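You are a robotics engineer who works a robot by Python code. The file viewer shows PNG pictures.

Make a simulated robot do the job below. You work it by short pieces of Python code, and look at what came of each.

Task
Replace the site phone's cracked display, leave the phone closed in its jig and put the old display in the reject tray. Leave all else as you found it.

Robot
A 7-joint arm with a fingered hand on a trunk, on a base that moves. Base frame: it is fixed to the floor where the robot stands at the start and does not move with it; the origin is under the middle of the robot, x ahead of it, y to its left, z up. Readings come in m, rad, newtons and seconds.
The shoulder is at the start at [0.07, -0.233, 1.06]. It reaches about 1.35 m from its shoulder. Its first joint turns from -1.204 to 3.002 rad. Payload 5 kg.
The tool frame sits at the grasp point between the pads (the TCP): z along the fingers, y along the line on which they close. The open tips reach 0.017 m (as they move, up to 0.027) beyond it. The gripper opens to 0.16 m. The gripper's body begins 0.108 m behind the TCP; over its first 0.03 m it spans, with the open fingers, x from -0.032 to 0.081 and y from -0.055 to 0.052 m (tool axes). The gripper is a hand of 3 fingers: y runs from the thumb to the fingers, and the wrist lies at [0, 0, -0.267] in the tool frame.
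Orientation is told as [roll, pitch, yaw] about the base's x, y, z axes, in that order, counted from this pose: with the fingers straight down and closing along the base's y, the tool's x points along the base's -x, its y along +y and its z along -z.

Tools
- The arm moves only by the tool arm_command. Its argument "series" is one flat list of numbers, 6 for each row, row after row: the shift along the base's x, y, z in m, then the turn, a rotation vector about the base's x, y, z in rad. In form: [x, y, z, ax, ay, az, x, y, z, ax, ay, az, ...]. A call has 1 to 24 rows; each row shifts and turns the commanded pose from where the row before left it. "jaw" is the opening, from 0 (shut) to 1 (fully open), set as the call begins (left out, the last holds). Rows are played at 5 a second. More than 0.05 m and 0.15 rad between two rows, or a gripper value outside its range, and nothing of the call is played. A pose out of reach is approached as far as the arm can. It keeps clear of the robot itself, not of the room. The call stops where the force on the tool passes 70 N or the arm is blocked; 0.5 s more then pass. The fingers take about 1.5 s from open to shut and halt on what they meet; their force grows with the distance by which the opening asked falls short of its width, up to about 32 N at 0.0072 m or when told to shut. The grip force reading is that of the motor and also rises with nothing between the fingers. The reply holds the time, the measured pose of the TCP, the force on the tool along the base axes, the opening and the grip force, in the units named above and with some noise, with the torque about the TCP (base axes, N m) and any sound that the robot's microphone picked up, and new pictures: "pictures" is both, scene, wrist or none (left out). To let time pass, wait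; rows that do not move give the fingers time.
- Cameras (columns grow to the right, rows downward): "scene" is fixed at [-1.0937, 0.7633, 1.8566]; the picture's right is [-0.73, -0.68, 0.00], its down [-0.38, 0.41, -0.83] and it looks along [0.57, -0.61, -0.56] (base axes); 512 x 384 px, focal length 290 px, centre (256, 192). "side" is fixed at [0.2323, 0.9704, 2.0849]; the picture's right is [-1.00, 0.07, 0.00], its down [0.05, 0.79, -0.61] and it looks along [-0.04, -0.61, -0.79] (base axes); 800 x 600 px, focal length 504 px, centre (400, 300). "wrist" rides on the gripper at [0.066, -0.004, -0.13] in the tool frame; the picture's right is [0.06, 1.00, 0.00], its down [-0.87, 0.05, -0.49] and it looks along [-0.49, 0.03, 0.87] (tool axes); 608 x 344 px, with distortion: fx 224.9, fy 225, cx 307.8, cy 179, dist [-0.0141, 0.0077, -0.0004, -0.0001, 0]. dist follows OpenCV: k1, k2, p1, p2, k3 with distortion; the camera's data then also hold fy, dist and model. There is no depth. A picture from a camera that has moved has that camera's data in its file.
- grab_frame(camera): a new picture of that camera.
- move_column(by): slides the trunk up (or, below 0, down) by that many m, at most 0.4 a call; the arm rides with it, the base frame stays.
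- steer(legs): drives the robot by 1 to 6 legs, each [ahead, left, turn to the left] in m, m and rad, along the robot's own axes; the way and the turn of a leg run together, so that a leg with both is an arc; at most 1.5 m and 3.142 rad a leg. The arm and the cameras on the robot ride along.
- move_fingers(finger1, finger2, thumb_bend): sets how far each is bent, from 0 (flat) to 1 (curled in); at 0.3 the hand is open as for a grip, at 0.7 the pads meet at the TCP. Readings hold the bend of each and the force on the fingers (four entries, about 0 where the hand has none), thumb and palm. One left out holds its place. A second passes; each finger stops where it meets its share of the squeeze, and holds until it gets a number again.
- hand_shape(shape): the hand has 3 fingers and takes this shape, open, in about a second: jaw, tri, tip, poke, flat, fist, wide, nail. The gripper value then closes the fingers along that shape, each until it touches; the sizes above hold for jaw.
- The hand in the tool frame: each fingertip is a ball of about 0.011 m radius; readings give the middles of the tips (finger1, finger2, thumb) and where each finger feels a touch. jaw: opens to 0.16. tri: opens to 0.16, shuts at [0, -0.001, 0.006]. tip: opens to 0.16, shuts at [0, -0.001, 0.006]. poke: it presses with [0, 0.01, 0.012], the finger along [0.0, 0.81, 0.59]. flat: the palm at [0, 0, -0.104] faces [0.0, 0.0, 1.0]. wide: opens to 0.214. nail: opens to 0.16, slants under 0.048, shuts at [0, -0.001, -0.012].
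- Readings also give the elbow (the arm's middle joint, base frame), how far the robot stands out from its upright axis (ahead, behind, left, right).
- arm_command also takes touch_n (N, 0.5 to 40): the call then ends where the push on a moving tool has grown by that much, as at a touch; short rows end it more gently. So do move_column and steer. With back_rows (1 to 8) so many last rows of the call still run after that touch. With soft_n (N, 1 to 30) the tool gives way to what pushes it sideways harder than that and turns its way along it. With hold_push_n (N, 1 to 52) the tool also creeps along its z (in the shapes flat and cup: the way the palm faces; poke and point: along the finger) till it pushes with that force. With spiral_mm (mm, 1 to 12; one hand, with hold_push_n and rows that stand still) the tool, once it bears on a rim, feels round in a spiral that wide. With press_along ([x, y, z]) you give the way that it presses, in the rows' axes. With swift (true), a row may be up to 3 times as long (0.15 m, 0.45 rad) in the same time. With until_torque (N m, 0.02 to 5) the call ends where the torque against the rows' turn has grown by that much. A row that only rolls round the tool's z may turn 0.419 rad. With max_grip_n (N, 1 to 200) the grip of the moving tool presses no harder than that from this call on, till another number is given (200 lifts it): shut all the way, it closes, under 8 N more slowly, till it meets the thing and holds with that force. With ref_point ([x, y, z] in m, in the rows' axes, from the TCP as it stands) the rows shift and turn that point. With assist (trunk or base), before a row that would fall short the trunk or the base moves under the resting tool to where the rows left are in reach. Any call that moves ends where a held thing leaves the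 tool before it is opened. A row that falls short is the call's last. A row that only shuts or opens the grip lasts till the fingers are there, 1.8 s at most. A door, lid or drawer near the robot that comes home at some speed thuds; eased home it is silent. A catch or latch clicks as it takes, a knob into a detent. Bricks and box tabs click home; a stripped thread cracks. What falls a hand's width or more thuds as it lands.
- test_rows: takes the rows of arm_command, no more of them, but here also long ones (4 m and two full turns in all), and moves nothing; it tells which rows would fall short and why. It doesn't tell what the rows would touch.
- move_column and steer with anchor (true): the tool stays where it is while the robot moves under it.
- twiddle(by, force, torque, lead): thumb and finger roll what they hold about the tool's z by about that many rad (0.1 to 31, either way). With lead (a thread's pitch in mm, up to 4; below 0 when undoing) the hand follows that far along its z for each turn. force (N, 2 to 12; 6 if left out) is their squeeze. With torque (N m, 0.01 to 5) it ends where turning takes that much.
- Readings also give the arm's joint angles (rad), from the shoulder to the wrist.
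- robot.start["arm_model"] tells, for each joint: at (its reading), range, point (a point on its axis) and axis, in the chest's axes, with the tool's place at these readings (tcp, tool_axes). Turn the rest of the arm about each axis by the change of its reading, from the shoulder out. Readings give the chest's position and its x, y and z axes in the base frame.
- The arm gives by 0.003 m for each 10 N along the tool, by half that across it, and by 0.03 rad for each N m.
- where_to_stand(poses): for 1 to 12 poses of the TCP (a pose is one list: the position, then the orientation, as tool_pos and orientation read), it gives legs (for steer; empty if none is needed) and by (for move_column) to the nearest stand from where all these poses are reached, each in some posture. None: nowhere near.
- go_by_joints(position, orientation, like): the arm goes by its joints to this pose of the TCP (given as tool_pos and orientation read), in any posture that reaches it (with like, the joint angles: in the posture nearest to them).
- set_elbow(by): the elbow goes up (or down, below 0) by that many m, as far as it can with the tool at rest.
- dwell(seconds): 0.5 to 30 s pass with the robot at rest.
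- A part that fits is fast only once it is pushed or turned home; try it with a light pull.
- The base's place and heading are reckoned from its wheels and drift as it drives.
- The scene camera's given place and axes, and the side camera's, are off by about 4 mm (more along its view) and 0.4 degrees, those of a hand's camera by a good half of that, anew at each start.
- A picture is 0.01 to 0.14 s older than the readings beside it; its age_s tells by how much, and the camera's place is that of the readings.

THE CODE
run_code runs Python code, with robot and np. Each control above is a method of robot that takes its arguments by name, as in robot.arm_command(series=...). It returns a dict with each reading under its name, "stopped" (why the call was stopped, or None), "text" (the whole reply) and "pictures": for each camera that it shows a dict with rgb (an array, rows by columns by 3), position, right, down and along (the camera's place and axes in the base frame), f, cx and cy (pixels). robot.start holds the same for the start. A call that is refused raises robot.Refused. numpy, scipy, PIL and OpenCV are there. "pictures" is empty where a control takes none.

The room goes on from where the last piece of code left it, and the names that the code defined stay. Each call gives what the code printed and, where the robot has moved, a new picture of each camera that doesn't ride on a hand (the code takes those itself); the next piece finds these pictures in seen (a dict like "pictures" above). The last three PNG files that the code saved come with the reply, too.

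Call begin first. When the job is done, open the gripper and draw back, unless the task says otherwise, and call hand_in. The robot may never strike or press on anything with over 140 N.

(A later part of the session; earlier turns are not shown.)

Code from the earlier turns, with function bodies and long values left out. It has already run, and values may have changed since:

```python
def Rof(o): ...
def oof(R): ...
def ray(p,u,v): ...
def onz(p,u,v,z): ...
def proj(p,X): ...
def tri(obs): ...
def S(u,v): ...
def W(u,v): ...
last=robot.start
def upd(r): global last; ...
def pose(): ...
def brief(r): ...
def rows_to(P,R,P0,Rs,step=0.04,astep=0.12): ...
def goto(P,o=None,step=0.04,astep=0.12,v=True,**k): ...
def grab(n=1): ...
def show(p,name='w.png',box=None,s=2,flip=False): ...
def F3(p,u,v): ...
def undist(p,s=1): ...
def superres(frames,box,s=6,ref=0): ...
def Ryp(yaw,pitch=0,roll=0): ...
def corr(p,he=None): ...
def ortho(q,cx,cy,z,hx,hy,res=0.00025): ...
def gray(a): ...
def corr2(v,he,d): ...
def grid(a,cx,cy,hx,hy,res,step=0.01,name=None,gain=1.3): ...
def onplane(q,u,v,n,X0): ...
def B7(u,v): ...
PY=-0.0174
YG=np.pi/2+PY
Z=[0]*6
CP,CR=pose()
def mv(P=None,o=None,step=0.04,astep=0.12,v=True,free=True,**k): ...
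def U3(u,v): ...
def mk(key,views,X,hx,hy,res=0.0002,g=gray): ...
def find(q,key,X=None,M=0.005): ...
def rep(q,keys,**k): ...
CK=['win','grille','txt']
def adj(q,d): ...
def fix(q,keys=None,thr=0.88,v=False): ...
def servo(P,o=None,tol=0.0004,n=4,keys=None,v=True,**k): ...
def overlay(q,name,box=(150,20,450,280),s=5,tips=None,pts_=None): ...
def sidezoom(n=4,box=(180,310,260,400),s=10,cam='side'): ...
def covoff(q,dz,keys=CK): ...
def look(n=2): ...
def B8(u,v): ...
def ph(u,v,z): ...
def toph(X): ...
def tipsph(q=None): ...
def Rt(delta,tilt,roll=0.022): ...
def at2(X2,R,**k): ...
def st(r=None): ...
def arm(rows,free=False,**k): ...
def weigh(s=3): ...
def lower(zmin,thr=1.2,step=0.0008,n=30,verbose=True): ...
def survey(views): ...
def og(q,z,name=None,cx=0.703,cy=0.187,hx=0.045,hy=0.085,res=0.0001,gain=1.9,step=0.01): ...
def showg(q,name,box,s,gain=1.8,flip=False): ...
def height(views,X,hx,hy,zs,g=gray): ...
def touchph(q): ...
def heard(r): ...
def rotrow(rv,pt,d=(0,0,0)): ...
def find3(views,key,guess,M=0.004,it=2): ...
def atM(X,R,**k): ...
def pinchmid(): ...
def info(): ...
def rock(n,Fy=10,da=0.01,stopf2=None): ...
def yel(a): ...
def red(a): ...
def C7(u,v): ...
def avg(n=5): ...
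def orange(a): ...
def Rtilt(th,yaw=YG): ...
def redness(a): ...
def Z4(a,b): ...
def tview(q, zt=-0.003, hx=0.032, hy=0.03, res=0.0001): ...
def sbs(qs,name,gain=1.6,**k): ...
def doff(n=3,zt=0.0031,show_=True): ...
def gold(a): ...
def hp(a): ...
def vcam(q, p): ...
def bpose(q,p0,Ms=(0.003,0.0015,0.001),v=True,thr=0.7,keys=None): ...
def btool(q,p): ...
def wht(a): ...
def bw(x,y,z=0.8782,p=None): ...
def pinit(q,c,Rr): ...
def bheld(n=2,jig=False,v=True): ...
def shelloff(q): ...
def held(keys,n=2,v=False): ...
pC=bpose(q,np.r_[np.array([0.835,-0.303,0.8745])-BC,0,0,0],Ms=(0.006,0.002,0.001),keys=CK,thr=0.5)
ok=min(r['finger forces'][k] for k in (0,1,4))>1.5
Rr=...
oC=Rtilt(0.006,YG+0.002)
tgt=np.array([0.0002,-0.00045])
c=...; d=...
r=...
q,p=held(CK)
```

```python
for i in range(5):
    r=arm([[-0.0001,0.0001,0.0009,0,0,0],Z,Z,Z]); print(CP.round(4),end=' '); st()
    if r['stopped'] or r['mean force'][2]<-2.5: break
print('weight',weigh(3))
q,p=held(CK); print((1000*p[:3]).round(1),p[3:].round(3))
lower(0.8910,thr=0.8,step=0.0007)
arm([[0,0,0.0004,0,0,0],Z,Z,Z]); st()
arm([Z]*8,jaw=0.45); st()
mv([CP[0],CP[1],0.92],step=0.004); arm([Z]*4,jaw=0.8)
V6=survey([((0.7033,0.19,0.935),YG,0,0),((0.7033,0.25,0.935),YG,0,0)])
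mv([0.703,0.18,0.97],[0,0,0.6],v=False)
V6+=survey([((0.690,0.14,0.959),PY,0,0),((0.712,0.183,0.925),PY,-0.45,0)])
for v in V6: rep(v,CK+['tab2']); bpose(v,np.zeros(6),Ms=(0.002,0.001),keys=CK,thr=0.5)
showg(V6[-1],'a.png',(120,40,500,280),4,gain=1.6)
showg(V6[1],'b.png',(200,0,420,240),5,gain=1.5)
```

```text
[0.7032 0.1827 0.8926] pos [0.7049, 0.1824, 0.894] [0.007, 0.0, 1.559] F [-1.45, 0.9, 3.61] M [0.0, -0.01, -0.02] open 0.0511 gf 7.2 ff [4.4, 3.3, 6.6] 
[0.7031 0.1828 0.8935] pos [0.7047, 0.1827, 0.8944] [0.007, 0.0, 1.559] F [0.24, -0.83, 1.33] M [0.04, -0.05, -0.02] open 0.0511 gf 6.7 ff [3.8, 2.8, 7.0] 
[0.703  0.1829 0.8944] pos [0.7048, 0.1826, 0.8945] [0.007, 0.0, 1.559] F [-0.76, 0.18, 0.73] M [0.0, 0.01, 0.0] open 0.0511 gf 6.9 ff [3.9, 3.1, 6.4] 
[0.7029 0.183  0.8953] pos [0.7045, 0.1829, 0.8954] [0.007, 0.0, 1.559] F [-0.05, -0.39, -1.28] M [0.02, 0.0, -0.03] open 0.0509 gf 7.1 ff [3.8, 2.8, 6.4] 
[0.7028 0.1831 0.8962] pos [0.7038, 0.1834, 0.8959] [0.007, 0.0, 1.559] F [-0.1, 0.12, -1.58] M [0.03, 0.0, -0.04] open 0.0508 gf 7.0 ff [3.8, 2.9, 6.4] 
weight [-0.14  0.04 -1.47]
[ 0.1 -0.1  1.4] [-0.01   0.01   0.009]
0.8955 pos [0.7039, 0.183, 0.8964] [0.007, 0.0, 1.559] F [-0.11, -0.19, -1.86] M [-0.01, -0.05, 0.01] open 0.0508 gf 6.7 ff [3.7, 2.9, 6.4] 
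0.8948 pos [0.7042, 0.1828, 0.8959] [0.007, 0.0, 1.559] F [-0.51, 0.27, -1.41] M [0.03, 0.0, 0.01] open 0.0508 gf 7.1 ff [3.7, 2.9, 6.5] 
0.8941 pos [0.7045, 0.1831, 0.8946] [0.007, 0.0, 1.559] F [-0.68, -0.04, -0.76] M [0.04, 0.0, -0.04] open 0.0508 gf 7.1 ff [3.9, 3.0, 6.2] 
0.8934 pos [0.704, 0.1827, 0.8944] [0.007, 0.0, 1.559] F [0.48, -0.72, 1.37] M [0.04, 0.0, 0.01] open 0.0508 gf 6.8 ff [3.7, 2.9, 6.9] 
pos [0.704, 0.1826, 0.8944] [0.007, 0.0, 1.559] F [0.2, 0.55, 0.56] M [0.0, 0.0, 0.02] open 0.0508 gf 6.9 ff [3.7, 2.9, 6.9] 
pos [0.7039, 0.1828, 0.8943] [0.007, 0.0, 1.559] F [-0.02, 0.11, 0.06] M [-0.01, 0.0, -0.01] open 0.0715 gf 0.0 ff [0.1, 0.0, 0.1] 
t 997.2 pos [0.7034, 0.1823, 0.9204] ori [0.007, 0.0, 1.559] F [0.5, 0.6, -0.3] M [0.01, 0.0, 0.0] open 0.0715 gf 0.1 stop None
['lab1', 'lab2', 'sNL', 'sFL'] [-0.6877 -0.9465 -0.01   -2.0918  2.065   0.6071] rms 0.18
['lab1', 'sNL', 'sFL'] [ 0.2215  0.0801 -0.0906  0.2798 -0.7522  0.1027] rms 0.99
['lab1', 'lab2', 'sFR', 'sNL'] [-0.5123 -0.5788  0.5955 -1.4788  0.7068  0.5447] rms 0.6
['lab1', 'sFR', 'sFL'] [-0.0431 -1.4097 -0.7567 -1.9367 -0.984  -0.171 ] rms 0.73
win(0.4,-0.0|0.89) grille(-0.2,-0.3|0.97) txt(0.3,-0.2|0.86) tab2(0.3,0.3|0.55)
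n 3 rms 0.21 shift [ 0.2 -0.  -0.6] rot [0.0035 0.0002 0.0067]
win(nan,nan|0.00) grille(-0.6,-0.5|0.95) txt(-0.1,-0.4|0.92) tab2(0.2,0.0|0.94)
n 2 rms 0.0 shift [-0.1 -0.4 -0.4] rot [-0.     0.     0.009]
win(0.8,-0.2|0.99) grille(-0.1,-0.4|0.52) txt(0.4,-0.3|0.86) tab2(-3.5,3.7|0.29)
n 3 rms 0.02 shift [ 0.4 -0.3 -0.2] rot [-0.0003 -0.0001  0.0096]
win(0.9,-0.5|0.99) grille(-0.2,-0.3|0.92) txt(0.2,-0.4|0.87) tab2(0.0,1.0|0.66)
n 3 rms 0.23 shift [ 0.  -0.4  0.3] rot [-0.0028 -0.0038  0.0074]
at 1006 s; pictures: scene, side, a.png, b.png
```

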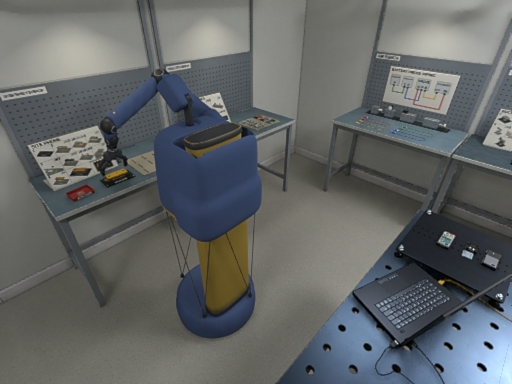

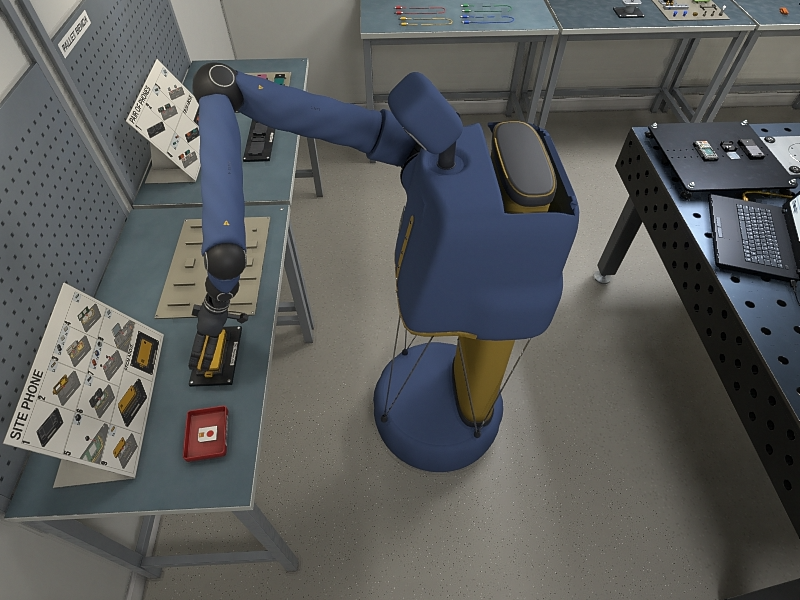

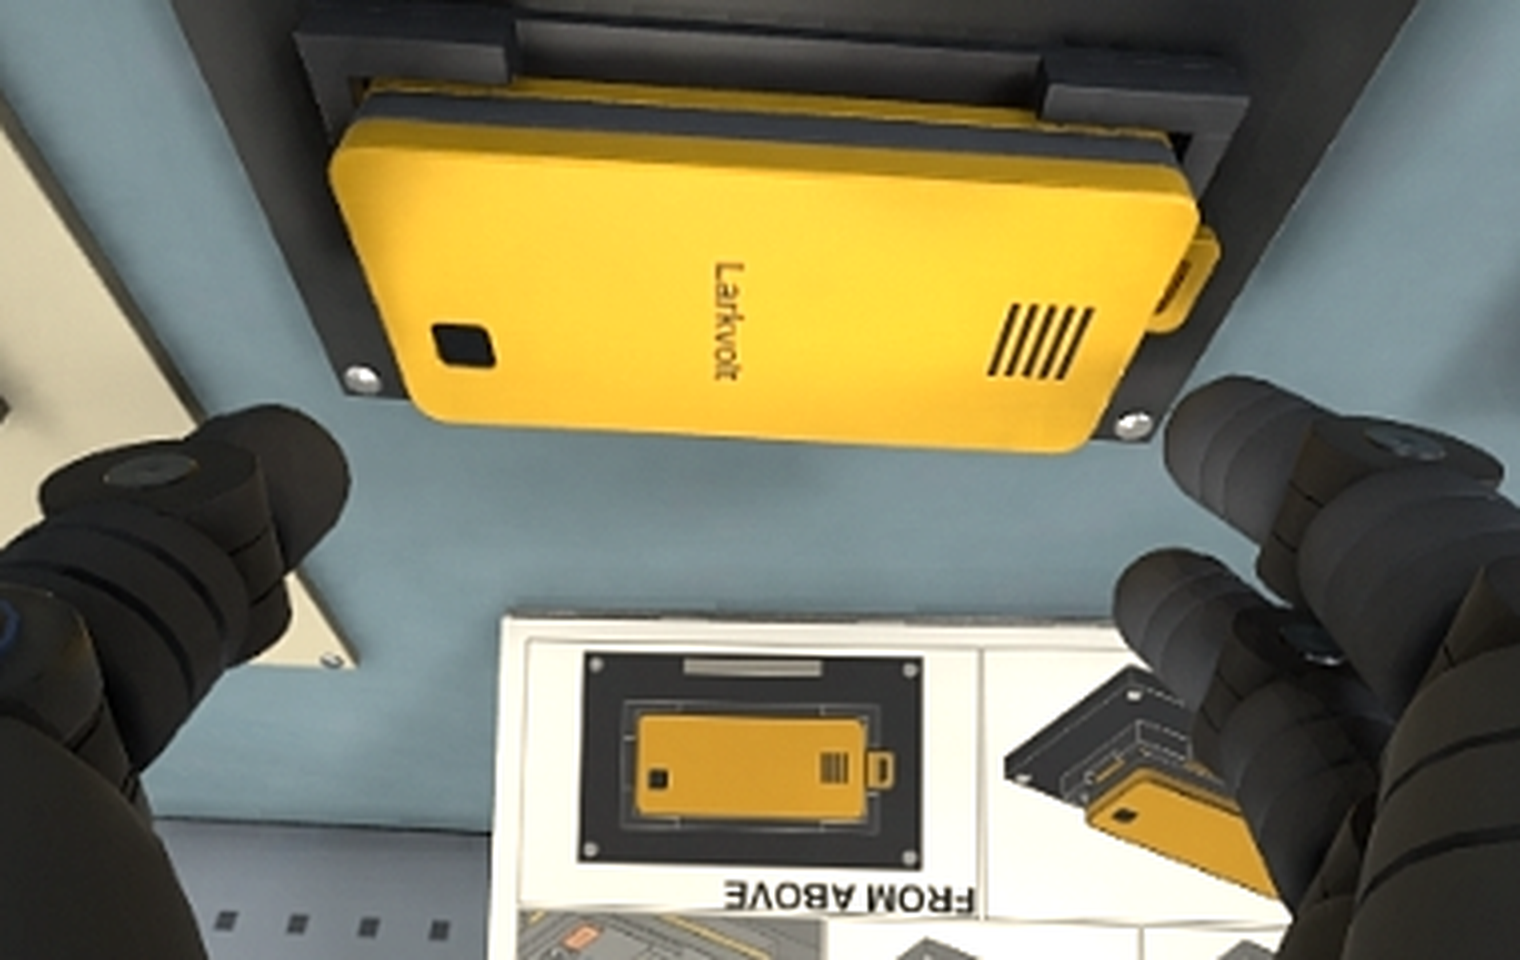

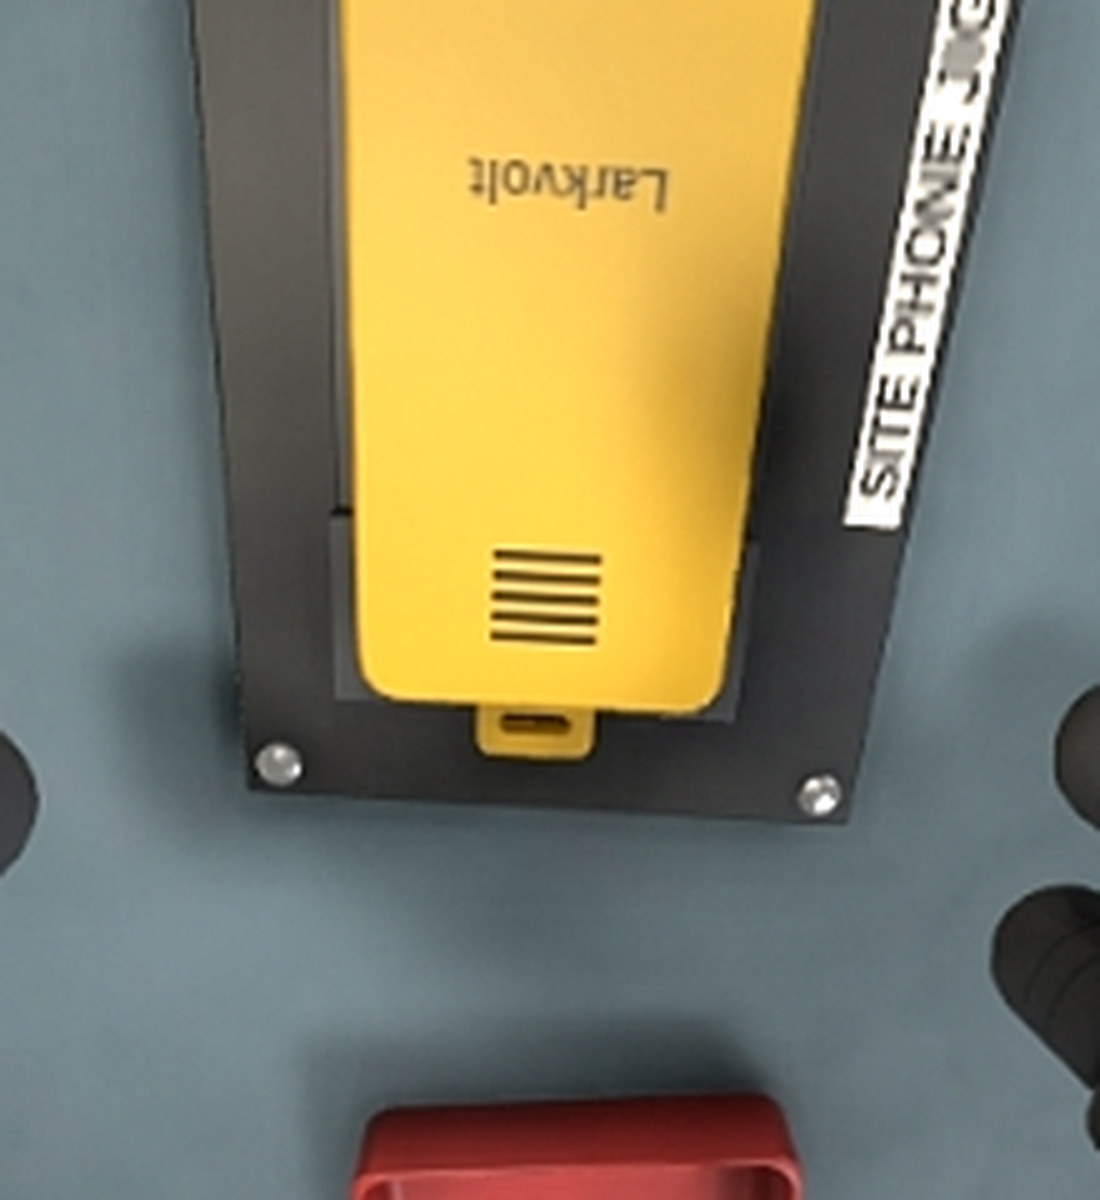

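```python
mv([0.69,0.19,0.99],Ryp(PY,-0.3,0),v=False)
arm([Z]*4,jaw=1.0)
mv([0.60,0.42,0.98],Ryp(PY,-0.3,0),v=False)
q=look(2); showg(q,'a.png',(100,40,520,300),3,gain=1.5)
mv([0.56,0.15,1.08],Ryp(PY,-0.3,0))
q=look(2); showg(q,'b.png',(0,0,608,344),2,gain=1.5)
sidezoom(3,(130,200,290,480),5).save('c.png')
st()
```

```text
t 1013.6 pos [0.5606, 0.149, 1.0806] ori [-0.002, -0.303, -0.016] F [-0.1, 0.8, 0.3] M [0.01, 0.02, 0.0] open 0.1603 gf 0.0 stop None
pos [0.5606, 0.149, 1.0806] [-0.002, -0.303, -0.016] F [-0.1, 0.8, 0.3] M [0.01, 0.02, 0.0] open 0.1603 gf 0.0 ff [0.0, 0.1, 0.0]
at 1014 s; pictures: scene, side, a.png, b.png, c.png
```

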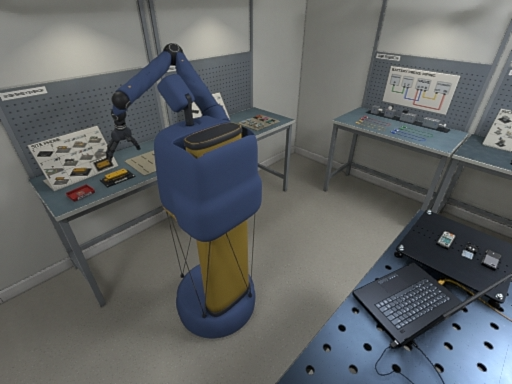

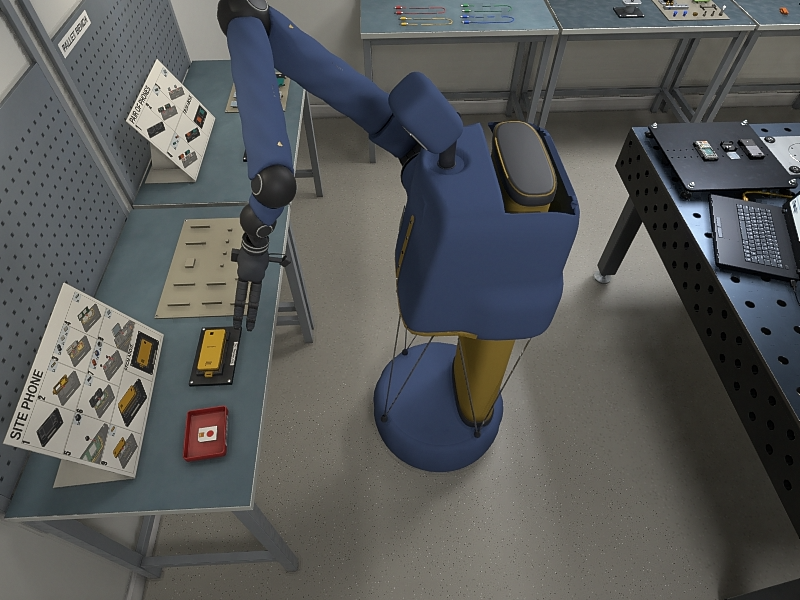

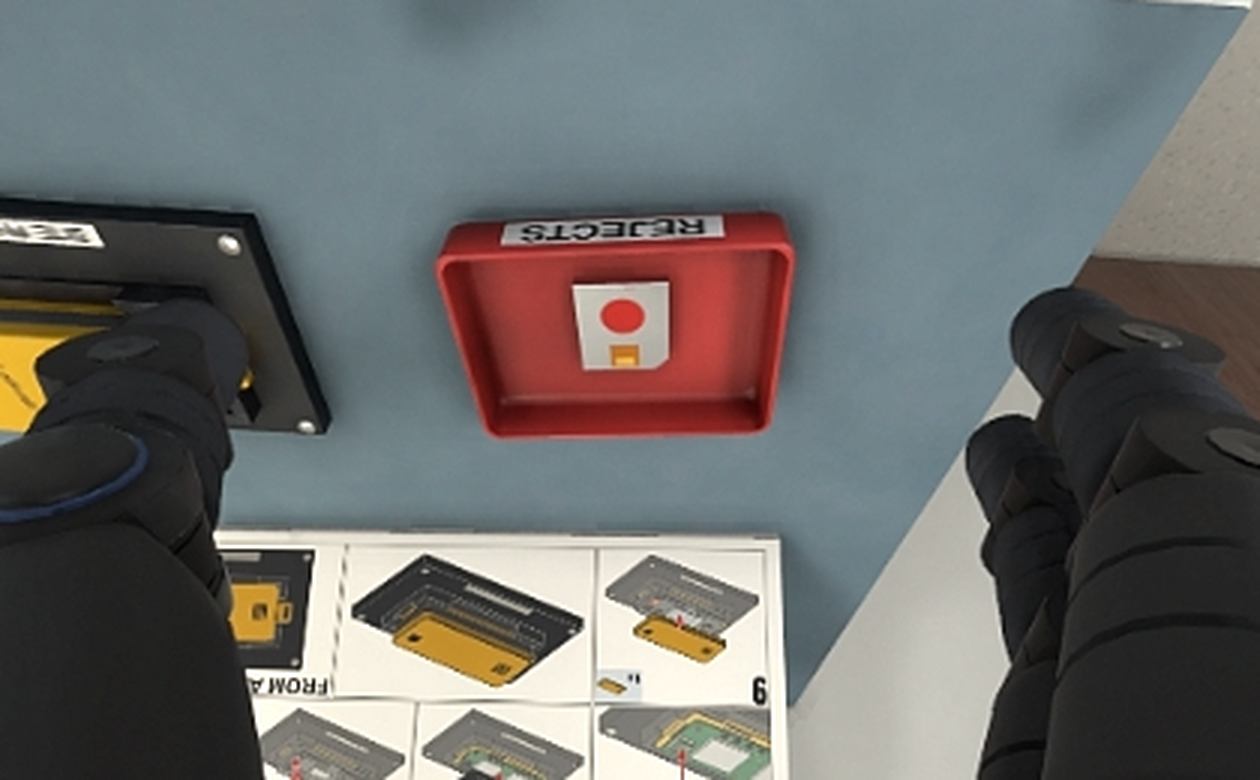

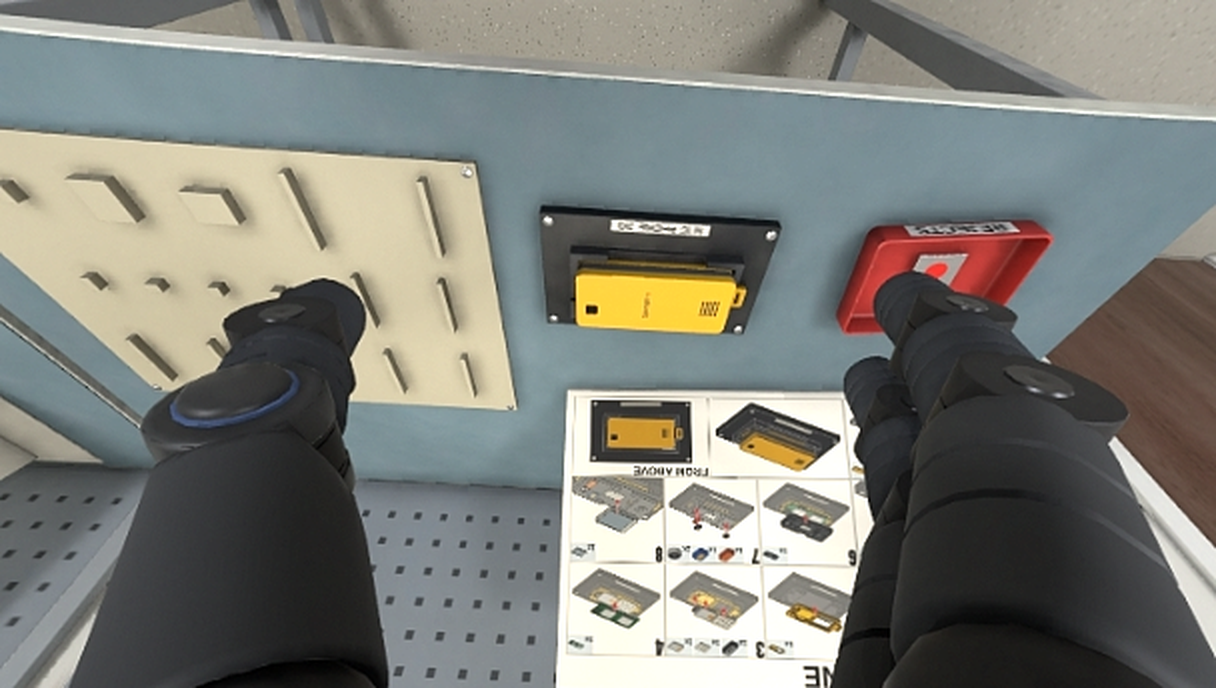

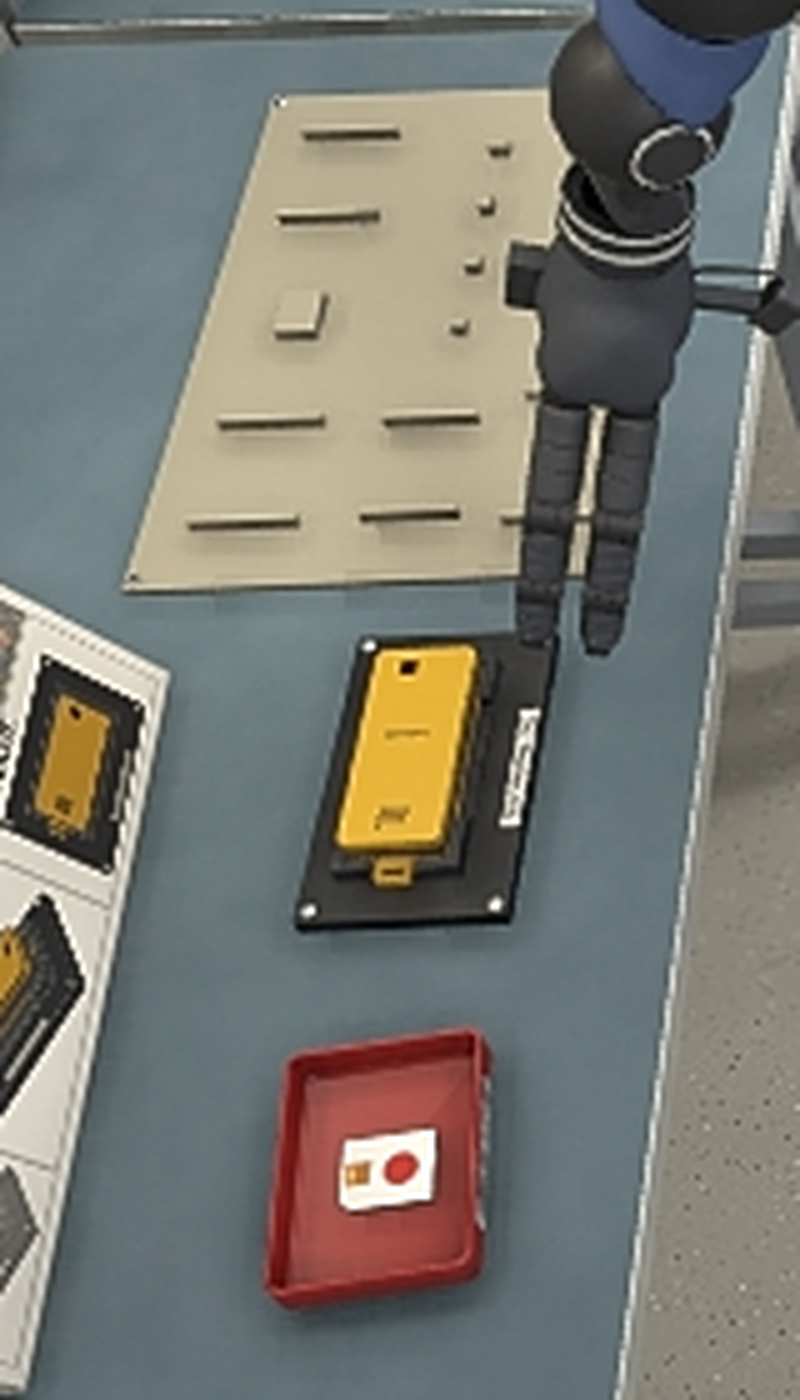

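Request:
hand_in()

```text
Handed in.
```

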